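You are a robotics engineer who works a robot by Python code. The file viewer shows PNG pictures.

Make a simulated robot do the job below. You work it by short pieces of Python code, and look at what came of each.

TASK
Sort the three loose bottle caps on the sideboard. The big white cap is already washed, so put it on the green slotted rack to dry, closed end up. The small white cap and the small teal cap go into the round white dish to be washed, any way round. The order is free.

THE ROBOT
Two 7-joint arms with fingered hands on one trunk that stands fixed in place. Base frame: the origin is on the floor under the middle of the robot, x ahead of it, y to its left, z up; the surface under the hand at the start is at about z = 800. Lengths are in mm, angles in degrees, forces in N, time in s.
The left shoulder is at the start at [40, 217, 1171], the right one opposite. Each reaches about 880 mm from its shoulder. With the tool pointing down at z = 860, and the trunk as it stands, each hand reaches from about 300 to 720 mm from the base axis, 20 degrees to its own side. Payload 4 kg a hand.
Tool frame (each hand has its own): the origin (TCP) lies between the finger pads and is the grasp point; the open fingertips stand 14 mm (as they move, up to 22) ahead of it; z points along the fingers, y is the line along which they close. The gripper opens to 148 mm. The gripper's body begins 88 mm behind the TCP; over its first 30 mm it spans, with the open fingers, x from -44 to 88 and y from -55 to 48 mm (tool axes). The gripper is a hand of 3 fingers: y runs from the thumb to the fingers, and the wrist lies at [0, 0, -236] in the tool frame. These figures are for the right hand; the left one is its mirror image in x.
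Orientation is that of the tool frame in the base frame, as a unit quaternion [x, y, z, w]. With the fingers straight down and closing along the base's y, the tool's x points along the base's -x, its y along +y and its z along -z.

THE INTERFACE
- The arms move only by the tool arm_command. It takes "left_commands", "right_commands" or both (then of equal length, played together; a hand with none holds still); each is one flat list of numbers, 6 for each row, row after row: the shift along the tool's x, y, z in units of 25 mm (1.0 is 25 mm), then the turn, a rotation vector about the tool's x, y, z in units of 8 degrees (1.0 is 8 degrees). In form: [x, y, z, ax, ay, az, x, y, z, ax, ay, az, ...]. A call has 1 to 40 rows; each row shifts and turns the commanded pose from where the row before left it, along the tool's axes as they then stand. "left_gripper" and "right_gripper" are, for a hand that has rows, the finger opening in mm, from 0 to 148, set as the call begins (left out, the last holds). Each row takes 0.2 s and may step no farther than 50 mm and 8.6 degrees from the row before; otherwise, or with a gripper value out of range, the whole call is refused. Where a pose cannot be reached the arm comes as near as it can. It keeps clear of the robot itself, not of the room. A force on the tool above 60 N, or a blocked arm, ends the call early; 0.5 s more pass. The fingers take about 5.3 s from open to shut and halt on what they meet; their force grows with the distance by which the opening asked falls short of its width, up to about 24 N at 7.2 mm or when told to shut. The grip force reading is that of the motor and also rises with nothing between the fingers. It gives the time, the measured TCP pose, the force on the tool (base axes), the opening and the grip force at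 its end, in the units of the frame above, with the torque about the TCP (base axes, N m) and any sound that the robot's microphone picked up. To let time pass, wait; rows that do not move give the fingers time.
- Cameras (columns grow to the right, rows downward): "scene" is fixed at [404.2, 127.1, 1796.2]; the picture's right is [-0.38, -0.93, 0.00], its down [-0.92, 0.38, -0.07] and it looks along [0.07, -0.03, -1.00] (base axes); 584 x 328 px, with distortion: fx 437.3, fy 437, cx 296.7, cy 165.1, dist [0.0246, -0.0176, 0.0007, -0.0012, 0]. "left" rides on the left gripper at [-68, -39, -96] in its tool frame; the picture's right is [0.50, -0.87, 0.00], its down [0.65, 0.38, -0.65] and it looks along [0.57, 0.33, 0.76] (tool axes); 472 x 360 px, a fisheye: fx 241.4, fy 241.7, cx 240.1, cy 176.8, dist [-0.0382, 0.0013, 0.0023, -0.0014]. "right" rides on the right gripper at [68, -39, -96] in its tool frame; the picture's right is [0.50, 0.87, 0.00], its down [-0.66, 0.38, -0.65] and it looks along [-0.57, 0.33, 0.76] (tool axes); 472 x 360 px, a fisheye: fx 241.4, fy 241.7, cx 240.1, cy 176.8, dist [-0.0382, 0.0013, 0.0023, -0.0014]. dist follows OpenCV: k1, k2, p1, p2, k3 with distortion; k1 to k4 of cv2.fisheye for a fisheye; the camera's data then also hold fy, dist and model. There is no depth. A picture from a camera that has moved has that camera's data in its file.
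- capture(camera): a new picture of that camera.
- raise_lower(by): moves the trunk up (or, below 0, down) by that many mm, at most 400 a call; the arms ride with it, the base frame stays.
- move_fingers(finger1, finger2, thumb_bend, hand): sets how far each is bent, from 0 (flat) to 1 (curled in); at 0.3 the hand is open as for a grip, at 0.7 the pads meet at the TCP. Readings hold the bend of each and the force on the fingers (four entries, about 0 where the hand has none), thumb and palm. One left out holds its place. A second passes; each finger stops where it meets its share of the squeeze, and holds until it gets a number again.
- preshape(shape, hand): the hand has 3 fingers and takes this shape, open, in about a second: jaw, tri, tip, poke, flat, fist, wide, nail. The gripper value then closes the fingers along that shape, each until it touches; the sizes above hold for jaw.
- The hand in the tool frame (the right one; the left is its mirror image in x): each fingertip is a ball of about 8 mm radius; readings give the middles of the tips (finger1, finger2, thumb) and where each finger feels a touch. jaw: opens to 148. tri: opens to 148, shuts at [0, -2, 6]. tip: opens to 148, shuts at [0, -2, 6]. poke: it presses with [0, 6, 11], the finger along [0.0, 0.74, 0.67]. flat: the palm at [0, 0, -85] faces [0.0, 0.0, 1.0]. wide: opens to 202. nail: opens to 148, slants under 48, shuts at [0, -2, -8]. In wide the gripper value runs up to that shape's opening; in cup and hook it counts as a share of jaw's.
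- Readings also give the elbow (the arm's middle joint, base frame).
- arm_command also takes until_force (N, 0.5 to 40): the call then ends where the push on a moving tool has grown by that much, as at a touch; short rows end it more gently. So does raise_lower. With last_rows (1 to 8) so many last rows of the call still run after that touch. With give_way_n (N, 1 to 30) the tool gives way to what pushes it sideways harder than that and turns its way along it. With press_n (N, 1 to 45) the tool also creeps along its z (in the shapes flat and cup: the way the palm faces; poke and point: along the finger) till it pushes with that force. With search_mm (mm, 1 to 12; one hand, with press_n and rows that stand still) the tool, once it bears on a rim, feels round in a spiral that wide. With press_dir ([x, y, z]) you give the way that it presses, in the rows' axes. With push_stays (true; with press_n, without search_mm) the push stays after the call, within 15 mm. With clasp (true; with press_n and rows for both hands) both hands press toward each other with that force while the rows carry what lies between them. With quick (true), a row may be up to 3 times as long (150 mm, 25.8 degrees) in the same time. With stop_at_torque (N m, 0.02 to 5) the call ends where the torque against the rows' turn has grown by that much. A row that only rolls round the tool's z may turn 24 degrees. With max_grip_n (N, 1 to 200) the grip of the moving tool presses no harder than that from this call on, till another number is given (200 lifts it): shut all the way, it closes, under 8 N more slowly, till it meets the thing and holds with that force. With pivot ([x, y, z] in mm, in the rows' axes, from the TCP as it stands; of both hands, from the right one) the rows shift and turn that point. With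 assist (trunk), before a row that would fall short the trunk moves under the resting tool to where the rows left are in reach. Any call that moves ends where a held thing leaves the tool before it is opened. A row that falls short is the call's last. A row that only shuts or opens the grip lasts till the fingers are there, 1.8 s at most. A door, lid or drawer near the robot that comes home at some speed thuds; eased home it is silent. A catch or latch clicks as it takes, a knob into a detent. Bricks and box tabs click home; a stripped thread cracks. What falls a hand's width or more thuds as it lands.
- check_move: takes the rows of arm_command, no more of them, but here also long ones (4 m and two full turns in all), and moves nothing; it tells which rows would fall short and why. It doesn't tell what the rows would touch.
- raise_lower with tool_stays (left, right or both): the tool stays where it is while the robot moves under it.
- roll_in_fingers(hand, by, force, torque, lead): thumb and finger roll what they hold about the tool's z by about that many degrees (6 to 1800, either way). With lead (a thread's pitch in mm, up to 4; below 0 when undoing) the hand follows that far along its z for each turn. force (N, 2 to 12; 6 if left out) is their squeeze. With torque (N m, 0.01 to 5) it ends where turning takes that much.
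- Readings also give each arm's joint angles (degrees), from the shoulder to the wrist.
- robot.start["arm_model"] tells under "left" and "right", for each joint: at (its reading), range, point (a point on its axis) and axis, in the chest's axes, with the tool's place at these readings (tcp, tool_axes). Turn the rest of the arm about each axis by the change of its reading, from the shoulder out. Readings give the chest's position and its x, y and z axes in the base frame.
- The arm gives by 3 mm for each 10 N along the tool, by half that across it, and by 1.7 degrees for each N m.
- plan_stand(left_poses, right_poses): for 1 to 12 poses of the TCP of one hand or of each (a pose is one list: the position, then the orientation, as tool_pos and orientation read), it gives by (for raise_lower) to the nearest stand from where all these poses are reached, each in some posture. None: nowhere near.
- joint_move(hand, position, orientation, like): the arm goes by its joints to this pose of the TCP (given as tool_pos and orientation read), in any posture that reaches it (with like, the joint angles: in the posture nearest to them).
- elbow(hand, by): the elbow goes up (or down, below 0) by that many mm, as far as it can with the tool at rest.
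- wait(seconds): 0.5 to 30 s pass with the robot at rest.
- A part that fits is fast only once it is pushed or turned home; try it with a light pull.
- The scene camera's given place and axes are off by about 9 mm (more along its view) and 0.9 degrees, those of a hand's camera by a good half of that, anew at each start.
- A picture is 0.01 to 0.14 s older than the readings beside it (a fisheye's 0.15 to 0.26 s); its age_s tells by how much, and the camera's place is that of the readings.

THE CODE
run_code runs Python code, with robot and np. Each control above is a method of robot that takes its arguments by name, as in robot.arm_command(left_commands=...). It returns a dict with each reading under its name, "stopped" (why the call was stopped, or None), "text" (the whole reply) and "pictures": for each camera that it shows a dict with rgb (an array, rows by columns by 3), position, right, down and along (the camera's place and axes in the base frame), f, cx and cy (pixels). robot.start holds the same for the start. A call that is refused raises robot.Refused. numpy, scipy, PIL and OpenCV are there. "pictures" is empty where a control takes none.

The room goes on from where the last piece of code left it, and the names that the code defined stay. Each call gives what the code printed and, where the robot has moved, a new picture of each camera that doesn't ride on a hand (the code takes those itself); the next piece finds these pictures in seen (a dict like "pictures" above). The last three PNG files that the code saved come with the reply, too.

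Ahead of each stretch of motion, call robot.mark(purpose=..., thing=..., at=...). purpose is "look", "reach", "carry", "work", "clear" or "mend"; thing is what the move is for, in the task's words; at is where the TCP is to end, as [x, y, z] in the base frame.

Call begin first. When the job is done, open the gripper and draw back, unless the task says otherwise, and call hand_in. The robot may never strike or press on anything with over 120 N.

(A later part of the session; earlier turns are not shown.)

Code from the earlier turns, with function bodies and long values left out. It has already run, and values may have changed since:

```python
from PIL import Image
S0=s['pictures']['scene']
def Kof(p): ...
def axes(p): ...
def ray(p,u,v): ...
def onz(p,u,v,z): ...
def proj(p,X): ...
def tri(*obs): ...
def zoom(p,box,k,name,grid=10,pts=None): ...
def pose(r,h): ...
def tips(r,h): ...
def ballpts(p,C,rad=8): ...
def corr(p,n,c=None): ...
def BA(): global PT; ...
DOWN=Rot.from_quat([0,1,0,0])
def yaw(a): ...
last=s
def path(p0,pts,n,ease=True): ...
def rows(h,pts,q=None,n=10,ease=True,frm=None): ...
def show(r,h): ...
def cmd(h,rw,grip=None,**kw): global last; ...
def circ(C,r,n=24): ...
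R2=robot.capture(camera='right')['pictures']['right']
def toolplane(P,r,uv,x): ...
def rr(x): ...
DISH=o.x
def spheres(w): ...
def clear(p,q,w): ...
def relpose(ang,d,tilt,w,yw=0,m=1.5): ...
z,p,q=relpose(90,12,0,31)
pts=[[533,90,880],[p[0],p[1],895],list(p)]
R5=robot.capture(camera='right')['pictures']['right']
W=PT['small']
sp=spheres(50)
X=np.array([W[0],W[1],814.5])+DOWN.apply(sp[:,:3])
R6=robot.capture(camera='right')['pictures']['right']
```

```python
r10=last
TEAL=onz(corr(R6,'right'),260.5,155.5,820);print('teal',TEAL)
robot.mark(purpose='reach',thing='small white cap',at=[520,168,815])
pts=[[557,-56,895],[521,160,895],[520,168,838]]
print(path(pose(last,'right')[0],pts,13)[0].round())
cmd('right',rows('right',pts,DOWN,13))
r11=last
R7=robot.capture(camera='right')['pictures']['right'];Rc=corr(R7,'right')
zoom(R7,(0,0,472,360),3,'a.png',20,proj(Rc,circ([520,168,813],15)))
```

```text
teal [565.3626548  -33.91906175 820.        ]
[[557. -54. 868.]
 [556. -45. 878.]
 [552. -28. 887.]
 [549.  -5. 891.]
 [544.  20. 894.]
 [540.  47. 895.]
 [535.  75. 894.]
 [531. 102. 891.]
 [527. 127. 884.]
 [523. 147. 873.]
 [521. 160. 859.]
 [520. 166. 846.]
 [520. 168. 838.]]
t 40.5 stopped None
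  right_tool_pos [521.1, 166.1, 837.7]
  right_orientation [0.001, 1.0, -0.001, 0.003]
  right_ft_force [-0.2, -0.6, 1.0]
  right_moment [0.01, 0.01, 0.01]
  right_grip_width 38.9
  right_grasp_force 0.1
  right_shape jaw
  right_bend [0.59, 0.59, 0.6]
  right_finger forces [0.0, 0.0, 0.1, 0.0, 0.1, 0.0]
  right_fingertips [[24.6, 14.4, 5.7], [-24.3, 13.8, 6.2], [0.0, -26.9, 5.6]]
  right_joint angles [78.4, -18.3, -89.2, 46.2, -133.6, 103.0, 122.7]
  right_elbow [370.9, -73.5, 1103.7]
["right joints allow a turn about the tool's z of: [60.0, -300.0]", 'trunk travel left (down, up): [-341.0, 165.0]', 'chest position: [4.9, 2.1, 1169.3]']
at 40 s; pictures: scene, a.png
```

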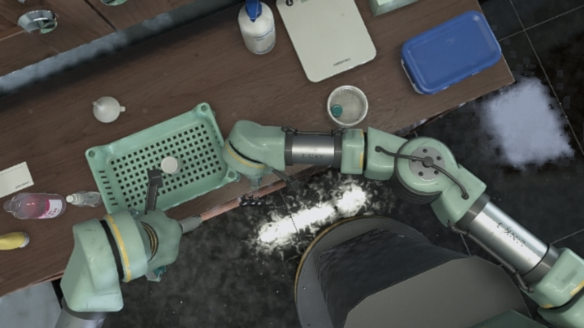

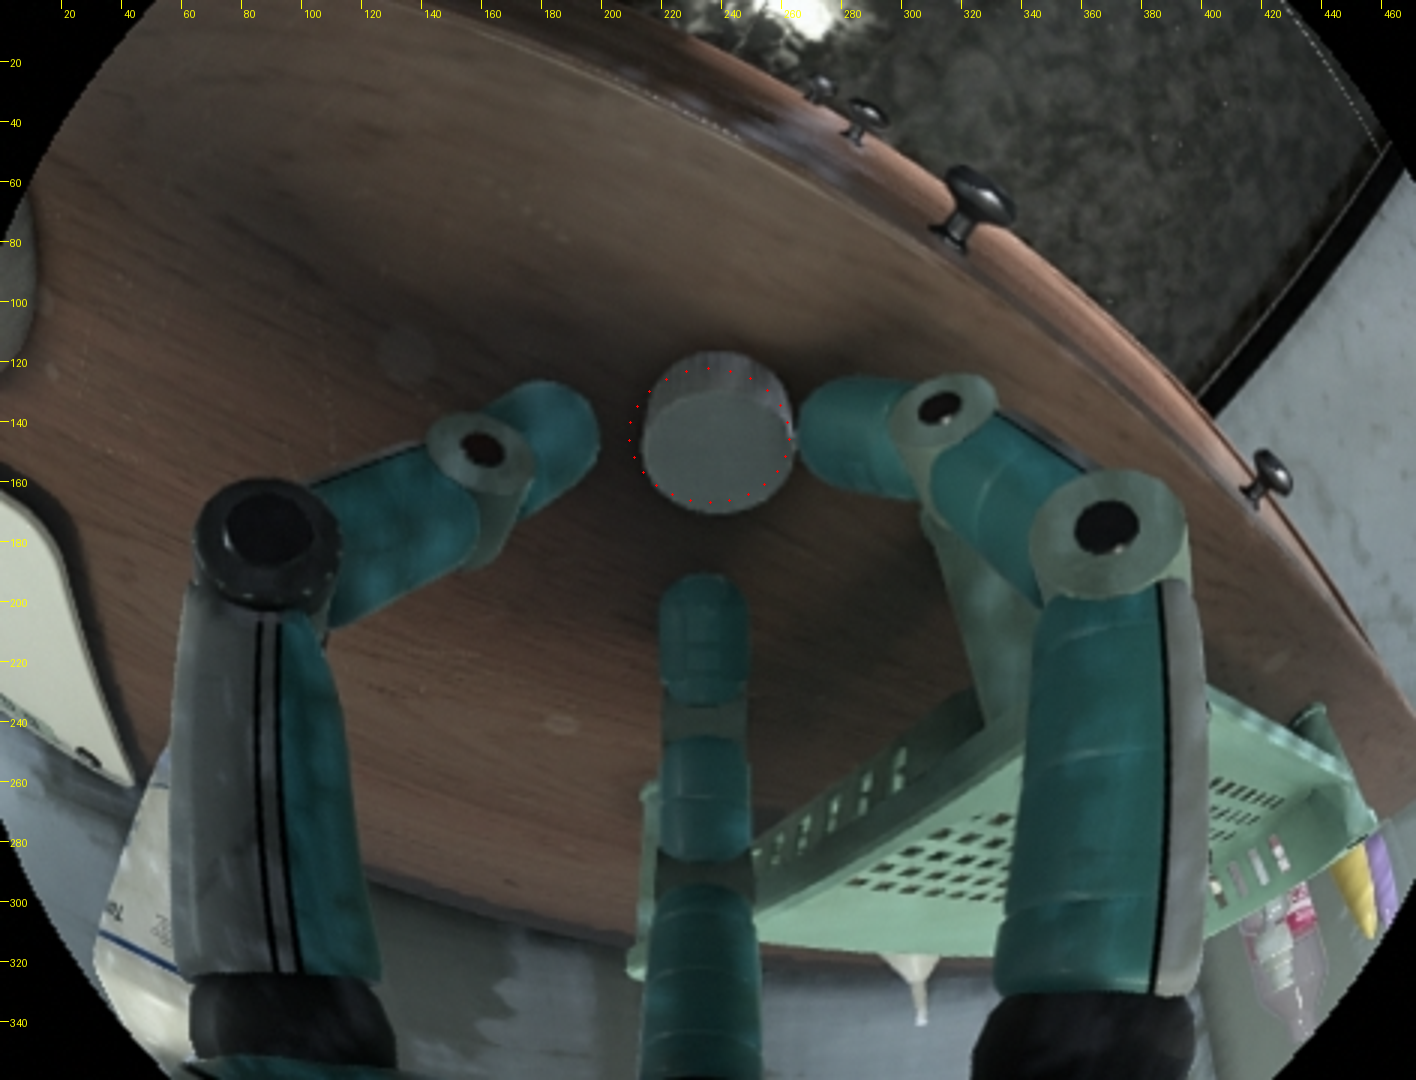

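```python
W=onz(Rc,239,150,814);print(W)
S2=seen['scene']
robot.mark(purpose='reach',thing='small white cap',at=[float(W[0]),float(W[1]),814.5])
cmd('right',rows('right',[[W[0],W[1],830],[W[0],W[1],820]],DOWN,4),48)
if last['stopped'] is None and np.linalg.norm(last['right_ft_force'])<2.5:
    cmd('right',[0,0,2/25,0,0,0]*4,until_force=2.5)
R8=robot.capture(camera='right')['pictures']['right'];Rc=corr(R8,'right')
p=last['right_tool_pos']
zoom(R8,(100,60,420,330),4,'a.png',20,np.vstack([proj(Rc,circ([p[0],p[1],814],15))]))
zoom(S2,(320,70,390,140),12,'b.png')
```

```text
[520.90984734 170.48875426 814.        ]
t 41.6 stopped None
  right_tool_pos [521.8, 171.5, 818.6]
  right_orientation [0.0, 1.0, 0.001, -0.003]
  right_ft_force [-0.9, -0.7, 0.2]
  right_moment [0.02, 0.0, -0.04]
  right_grip_width 47.4
  right_grasp_force 0.0
  right_shape jaw
  right_bend [0.57, 0.57, 0.57]
  right_finger forces [0.0, 0.0, 0.0, 0.1, 0.0, 0.1]
  right_fingertips [[27.8, 16.2, 6.1], [-28.5, 15.8, 6.3], [0.3, -31.8, 6.2]]
  right_joint angles [76.7, -20.3, -89.4, 41.3, -133.4, 101.1, 120.9]
  right_elbow [361.8, -61.8, 1092.7]
["right joints allow a turn about the tool's z of: [60.0, -290.0]", 'trunk travel left (down, up): [-341.0, 165.0]', 'chest position: [4.9, 2.2, 1169.3]']
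t 43.1 stopped stopped in row 4 (right hand): the force on the tool changed by as much as was asked; the commanded pose now lies on the row's line, as far along as the tool got
  right_tool_pos [523.0, 171.4, 815.3]
  right_orientation [0.0, 1.0, 0.001, -0.002]
  right_ft_force [0.0, -0.6, 0.5]
  right_moment [-0.02, -0.03, -0.02]
  right_grip_width 47.8
  right_grasp_force 0.0
  right_shape jaw
  right_bend [0.57, 0.57, 0.57]
  right_finger forces [0.0, 0.4, 0.1, 0.0, 0.1, 0.0]
  right_fingertips [[27.8, 16.2, 6.1], [-27.5, 15.5, 6.1], [0.3, -31.8, 6.2]]
  right_joint angles [76.2, -20.8, -89.5, 40.0, -133.4, 100.4, 120.4]
  right_elbow [363.0, -59.5, 1092.9]
["right joints allow a turn about the tool's z of: [60.0, -290.0]", 'trunk travel left (down, up): [-341.0, 165.0]', 'chest position: [4.9, 2.2, 1169.3]', "stopped in row 4 (right hand): the force on the tool changed by as much as was asked; the commanded pose now lies on the row's line, as far along as the tool got"]
at 43 s; pictures: scene, a.png, b.png
```

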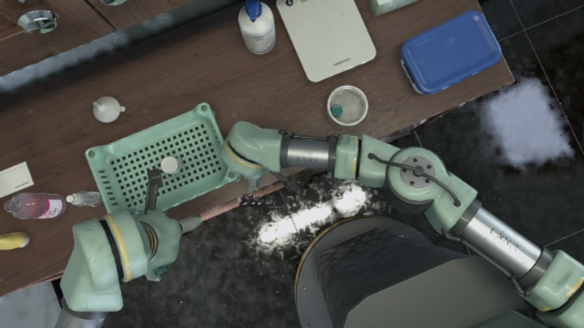

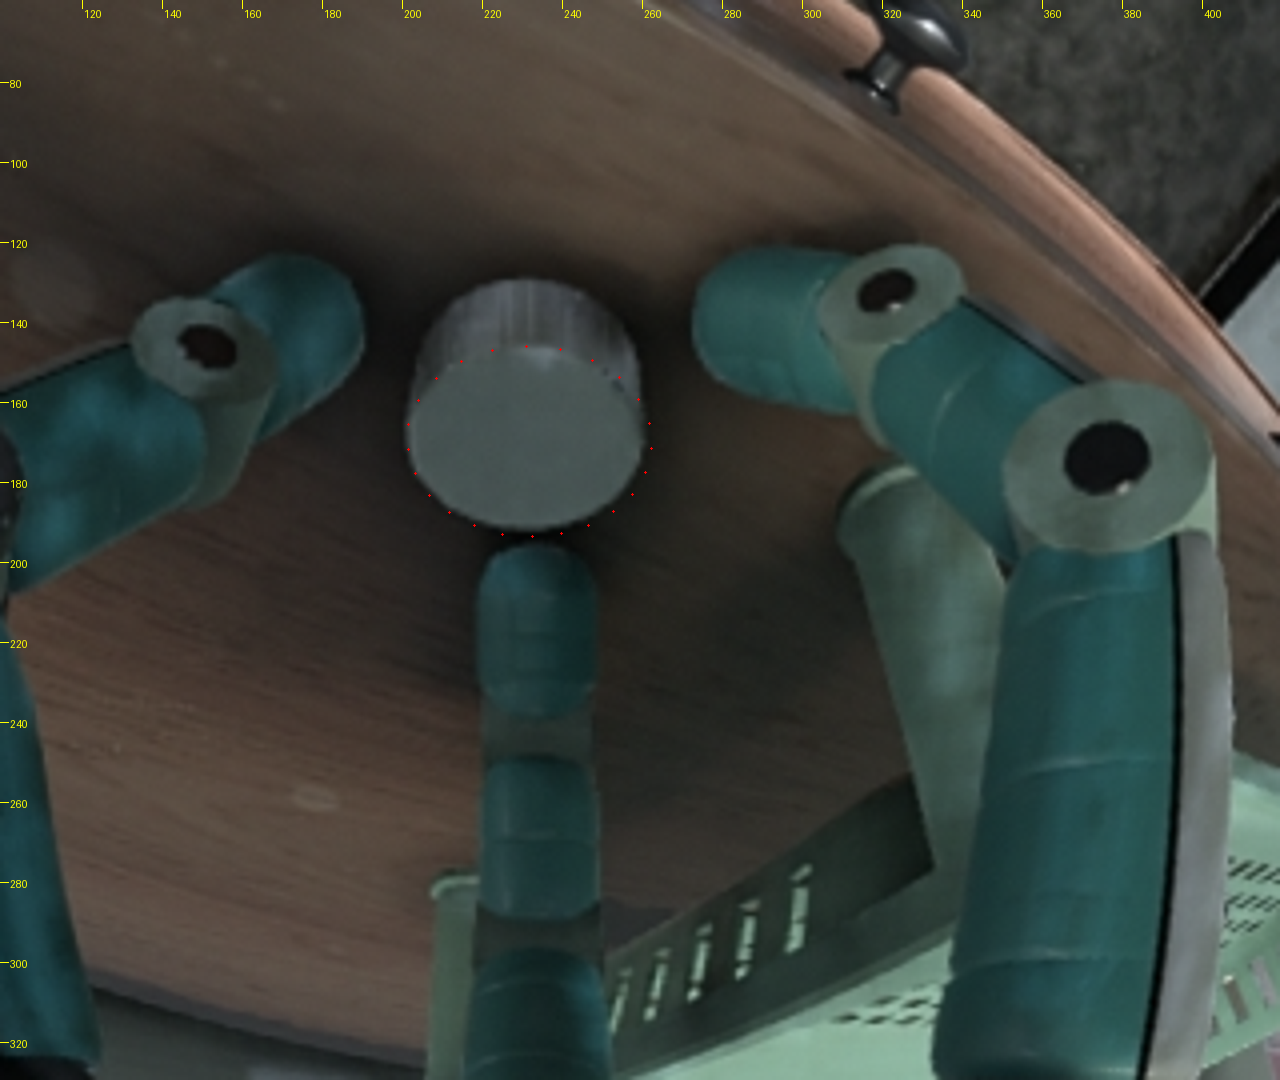

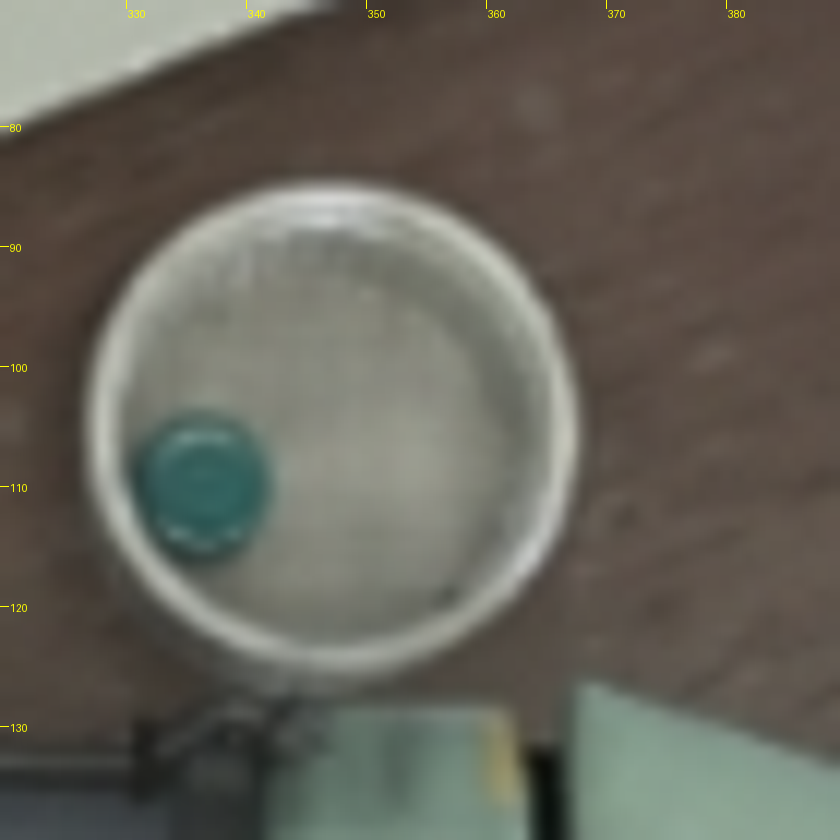

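```python
Sc=corr(S2,'scene')
dd=onz(Sc,347.2,105.3,843)-onz(Sc,352.3,103.8,843);print('dish moved',dd)
D2=DISH[:3]+dd; G=[float(D2[0]+3),float(D2[1]-6),862.]
cmd('right',[0.]*18,0,max_grip_n=7)
if 23<last['right_grip_width']<33:
    robot.mark(purpose='carry',thing='small white cap',at=G)
    cmd('right',[0,0,-8/25,0,0,0]*3)
    R9=robot.capture(camera='right')['pictures']['right']
    zoom(R9,(130,90,340,260),4,'a.png',20)
    if last['stopped'] is None and last['right_grip_width']>23 and min(np.array(last['right_finger forces'])[[0,1,4]])>2:
        cmd('right',rows('right',[[524,155,885],[G[0],G[1],900],G],DOWN,14))
        R10=robot.capture(camera='right')['pictures']['right']
        zoom(R10,(100,40,360,260),4,'b.png',20,proj(corr(R10,'right'),circ(D2,DISH[3],60)))
```

```text
dish moved [ 1.20718803 11.72967215  0.        ]
t 44.8 stopped None
  right_tool_pos [522.2, 172.8, 815.6]
  right_orientation [0.0, 1.0, 0.001, -0.002]
  right_ft_force [-0.2, 0.0, 0.5]
  right_mean force [-0.07, 0.01, 0.26]
  right_moment [0.0, -0.03, 0.01]
  right_grip_width 24.8
  right_grasp_force 5.6
  right_shape jaw
  right_bend [0.62, 0.64, 0.64]
  right_finger forces [4.8, 4.0, 0.1, 0.1, 4.9, 0.0]
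  right_fingertips [[19.0, 11.1, 6.2], [-17.8, 10.4, 5.5], [0.8, -19.4, 6.0]]
  right_touch [[14.0, 7.4, 5.7], [-11.7, 7.5, 6.1], [0.7, -13.9, 6.2]]
  right_joint angles [76.2, -20.6, -89.5, 40.6, -133.4, 100.5, 120.8]
  right_elbow [359.9, -61.0, 1091.7]
["right joints allow a turn about the tool's z of: [60.0, -290.0]", 'trunk travel left (down, up): [-341.0, 165.0]', 'chest position: [4.8, 2.1, 1169.3]']
t 46.0 stopped None
  right_tool_pos [522.5, 171.3, 838.9]
  right_orientation [0.0, 1.0, 0.001, -0.002]
  right_ft_force [0.8, 0.8, 0.3]
  right_moment [-0.02, -0.01, -0.03]
  right_grip_width 24.8
  right_grasp_force 5.2
  right_shape jaw
  right_bend [0.62, 0.64, 0.64]
  right_finger forces [4.8, 4.2, 0.0, 0.0, 4.7, 0.0]
  right_fingertips [[19.0, 11.1, 6.2], [-17.8, 10.4, 5.5], [0.8, -19.4, 6.0]]
  right_touch [[13.9, 7.7, 6.5], [-12.0, 7.1, 6.1], [1.5, -12.3, 6.1]]
  right_joint angles [78.8, -19.4, -89.2, 43.8, -132.7, 102.9, 121.4]
  right_elbow [366.3, -67.7, 1103.4]
["right joints allow a turn about the tool's z of: [60.0, -300.0]", 'trunk travel left (down, up): [-341.0, 165.0]', 'chest position: [4.9, 2.2, 1169.3]']
t 49.3 stopped None
  right_tool_pos [562.1, -63.7, 862.1]
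  right_orientation [0.0, 1.0, -0.001, 0.001]
  right_ft_force [0.0, 0.1, -0.7]
  right_moment [0.03, -0.03, -0.02]
  right_grip_width 24.2
  right_grasp_force 4.8
  right_shape jaw
  right_bend [0.62, 0.64, 0.64]
  right_finger forces [5.0, 3.6, 0.0, 0.0, 4.4, 0.0]
  right_fingertips [[19.0, 11.1, 6.2], [-17.8, 10.4, 5.5], [0.8, -19.4, 6.0]]
  right_touch [[14.1, 9.8, 6.6], [-12.2, 7.7, 6.6], [1.3, -12.7, 5.1]]
  right_joint angles [82.2, 16.8, -89.6, 77.6, -130.1, 104.4, 118.1]
  right_elbow [395.6, -293.5, 1121.0]
["right joints allow a turn about the tool's z of: [70.0, -290.0]", 'trunk travel left (down, up): [-341.0, 165.0]', 'chest position: [5.7, 1.8, 1168.7]']
at 49 s; pictures: scene, a.png, b.png
```

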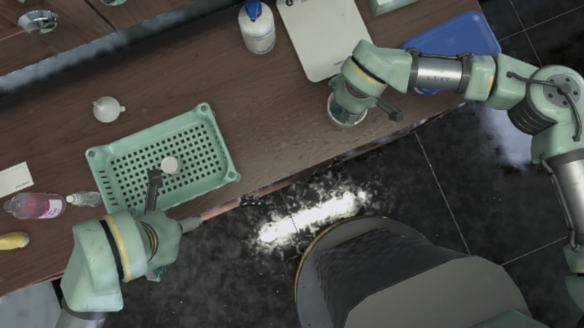

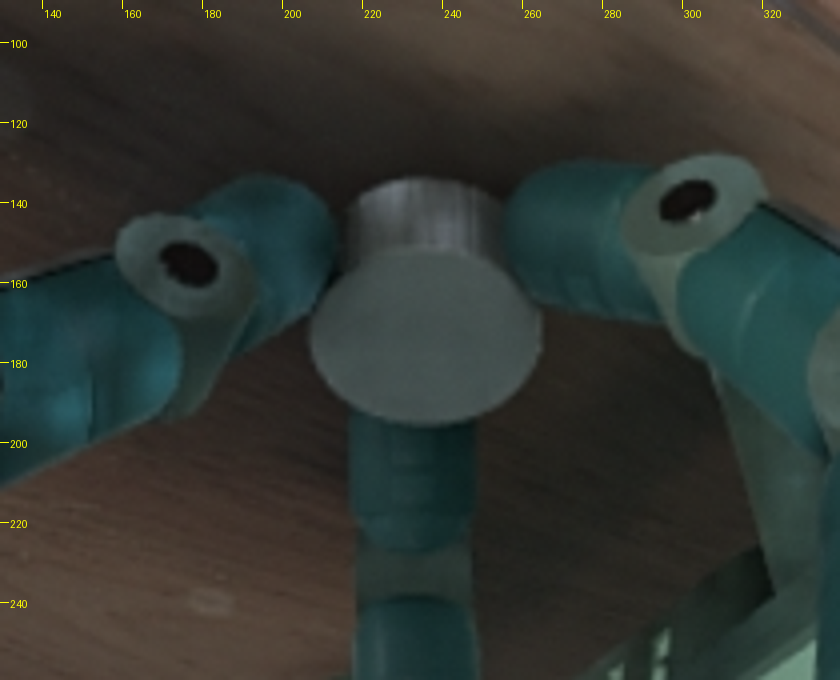

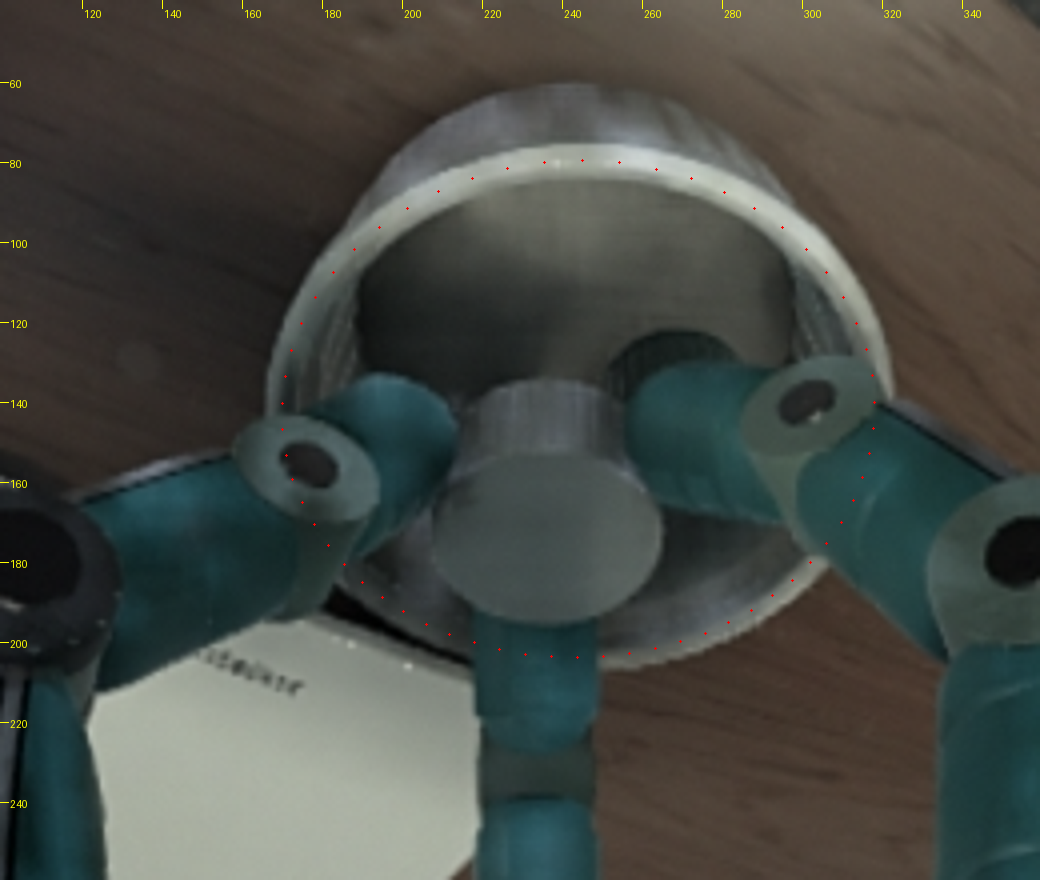

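```python
robot.mark(purpose='clear',thing='small white cap',at=[562,-64,862])
cmd('right',[0.]*12,39)
R11=robot.capture(camera='right')['pictures']['right']
zoom(R11,(100,40,360,260),4,'b.png',20,proj(corr(R11,'right'),circ(D2,DISH[3],60)))
```

```text
t 50.7 stopped None
  right_tool_pos [562.0, -63.8, 862.2]
  right_orientation [0.0, 1.0, -0.001, 0.001]
  right_ft_force [-0.4, 0.3, -0.1]
  right_mean force [-0.1, -0.23, 0.27]
  right_moment [-0.01, 0.03, 0.03]
  right_grip_width 37.4
  right_grasp_force 0.0
  right_shape jaw
  right_bend [0.59, 0.59, 0.6]
  right_finger forces [0.0, 0.0, 0.1, 0.0, 0.0, 0.1]
  right_fingertips [[24.0, 14.3, 5.8], [-23.5, 13.5, 5.7], [-0.3, -27.1, 5.3]]
  right_joint angles [82.2, 16.8, -89.6, 77.6, -130.1, 104.4, 118.2]
  right_elbow [395.6, -293.5, 1121.0]
["right joints allow a turn about the tool's z of: [70.0, -290.0]", 'trunk travel left (down, up): [-341.0, 165.0]', 'chest position: [5.7, 1.8, 1168.7]']
at 51 s; pictures: scene, b.png
```

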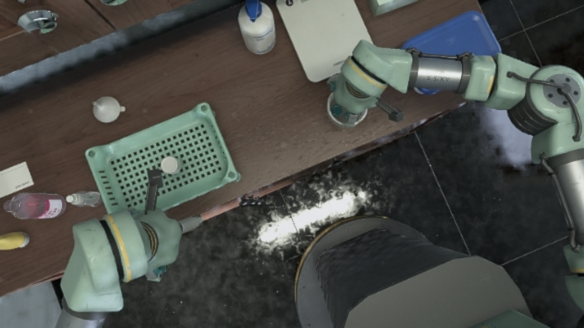

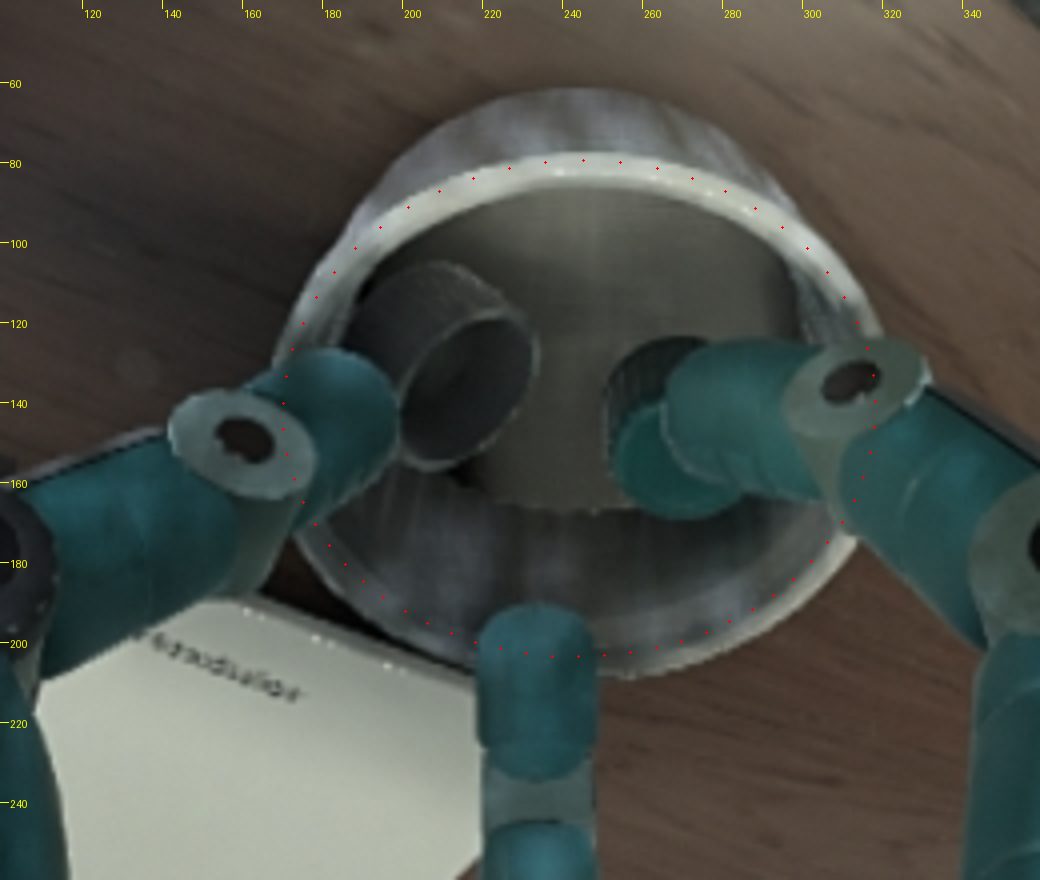

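```python
robot.mark(purpose='clear',thing='small white cap',at=[470,-110,1050])
cmd('right',rows('right',[[560,-65,910]],DOWN,3))
cmd('right',rows('right',[[545,-72,980],[470,-110,1050]],DOWN,8),85)
S3=robot.capture(camera='scene')['pictures']['scene'];R12=robot.capture(camera='right')['pictures']['right']
zoom(S3,(70,60,390,240),5,'a.png',20)
zoom(R12,(0,0,472,360),3,'b.png',20)
Image.fromarray(np.clip(np.abs(S3['rgb'].astype(int)-S0['rgb'])*3,0,255).astype('uint8')).resize((1168,656)).save('c.png')
```

```text
t 51.9 stopped None
  right_tool_pos [558.8, -65.2, 911.0]
  right_orientation [0.0, 1.0, -0.001, 0.001]
  right_ft_force [-0.4, -0.1, 0.7]
  right_moment [0.0, -0.01, -0.02]
  right_grip_width 37.4
  right_grasp_force 0.0
  right_shape jaw
  right_bend [0.59, 0.59, 0.6]
  right_finger forces [0.0, 0.0, 0.1, 0.1, 0.0, 0.0]
  right_fingertips [[24.0, 14.3, 5.8], [-23.5, 13.5, 5.7], [-0.3, -27.1, 5.3]]
  right_joint angles [87.1, 17.6, -89.0, 79.7, -128.0, 108.6, 117.3]
  right_elbow [396.0, -295.9, 1153.6]
["right joints allow a turn about the tool's z of: [70.0, -290.0]", 'trunk travel left (down, up): [-341.0, 165.0]', 'chest position: [5.6, 1.8, 1168.7]']
t 53.9 stopped None
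  right_tool_pos [469.9, -110.4, 1050.5]
  right_orientation [0.0, 1.0, 0.0, -0.001]
  right_ft_force [0.3, 0.6, 0.9]
  right_moment [-0.03, -0.04, 0.0]
  right_grip_width 85.4
  right_grasp_force 0.2
  right_shape jaw
  right_bend [0.47, 0.47, 0.47]
  right_finger forces [0.1, 0.0, 0.1, 0.0, 0.0, 0.0]
  right_fingertips [[42.9, 25.5, 6.2], [-44.6, 25.0, 5.4], [0.5, -51.5, 6.3]]
  right_joint angles [100.3, 29.1, -82.5, 102.6, -121.8, 124.2, 121.6]
  right_elbow [368.8, -367.1, 1236.3]
["right joints allow a turn about the tool's z of: [80.0, -300.0]", 'trunk travel left (down, up): [-341.0, 165.0]', 'chest position: [5.2, 1.3, 1168.9]']
at 54 s; pictures: scene, a.png, b.png, c.png
```

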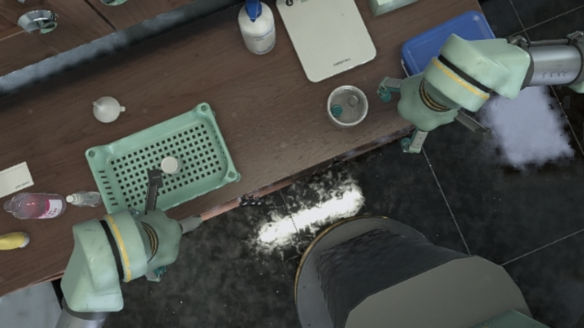

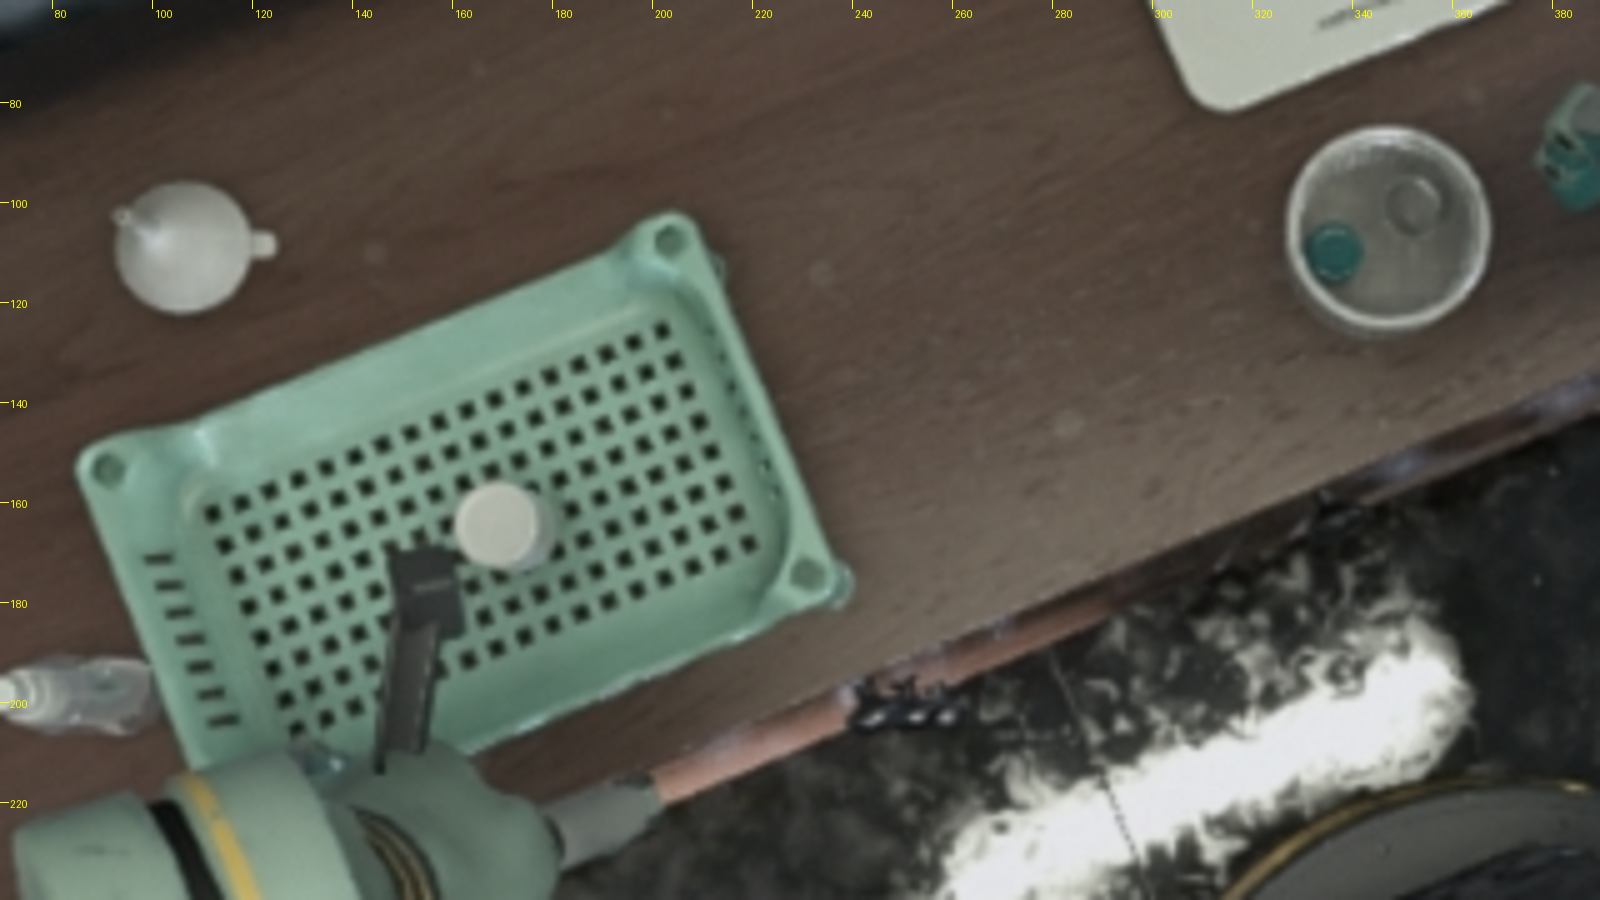

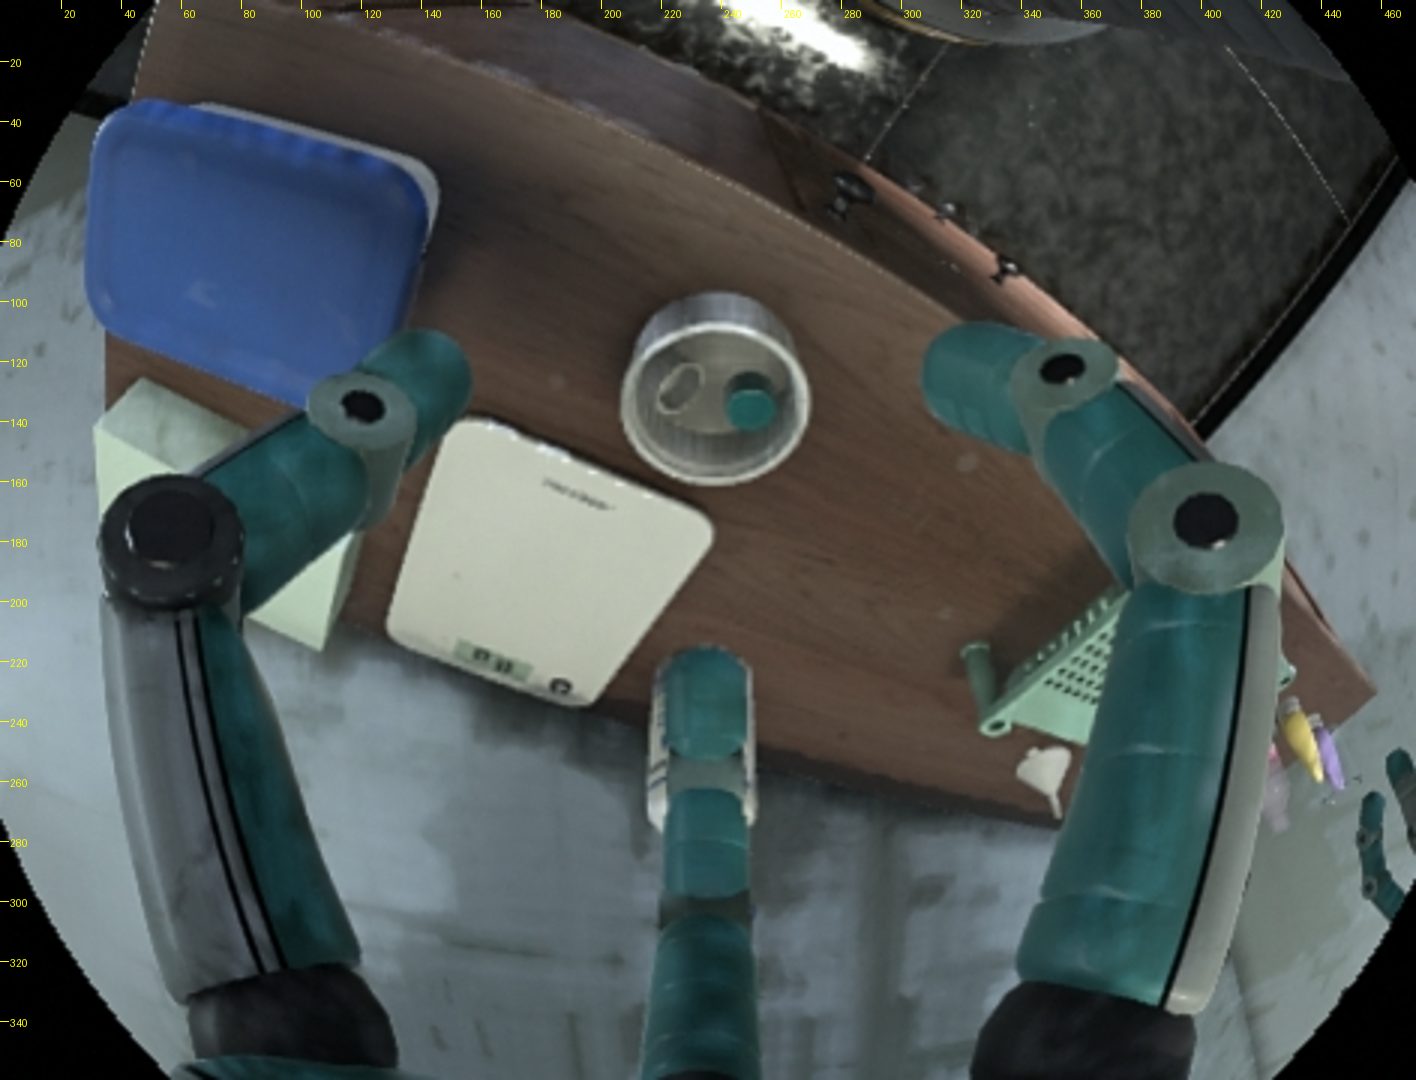

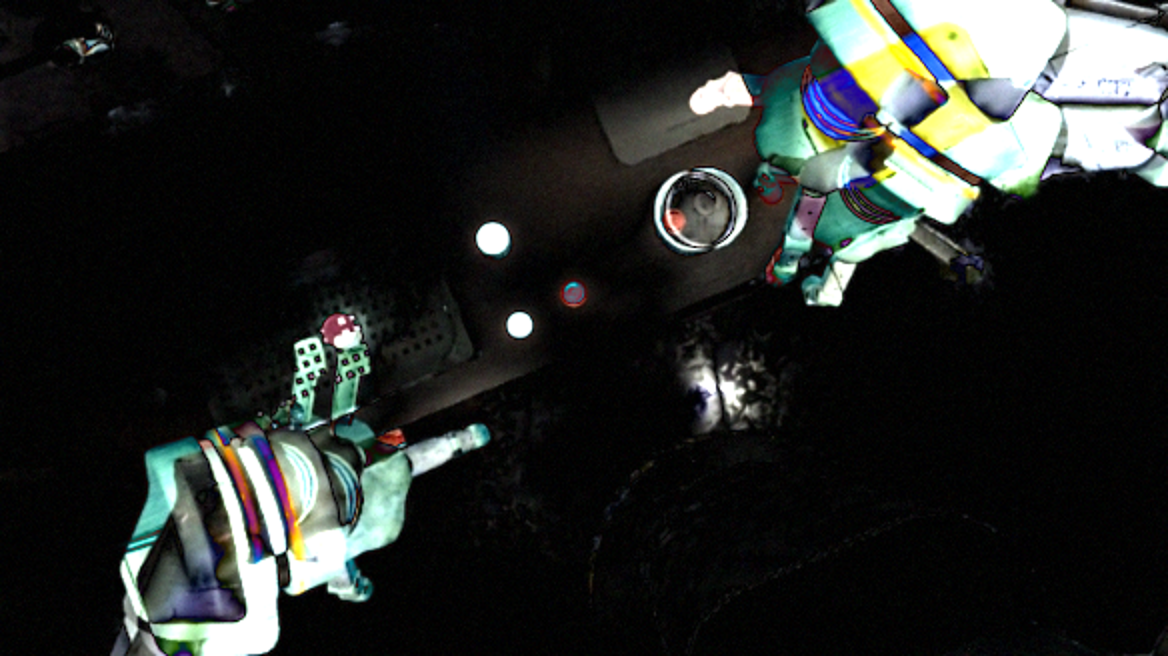

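Request:
hand_in()

```text
Handed in.
```

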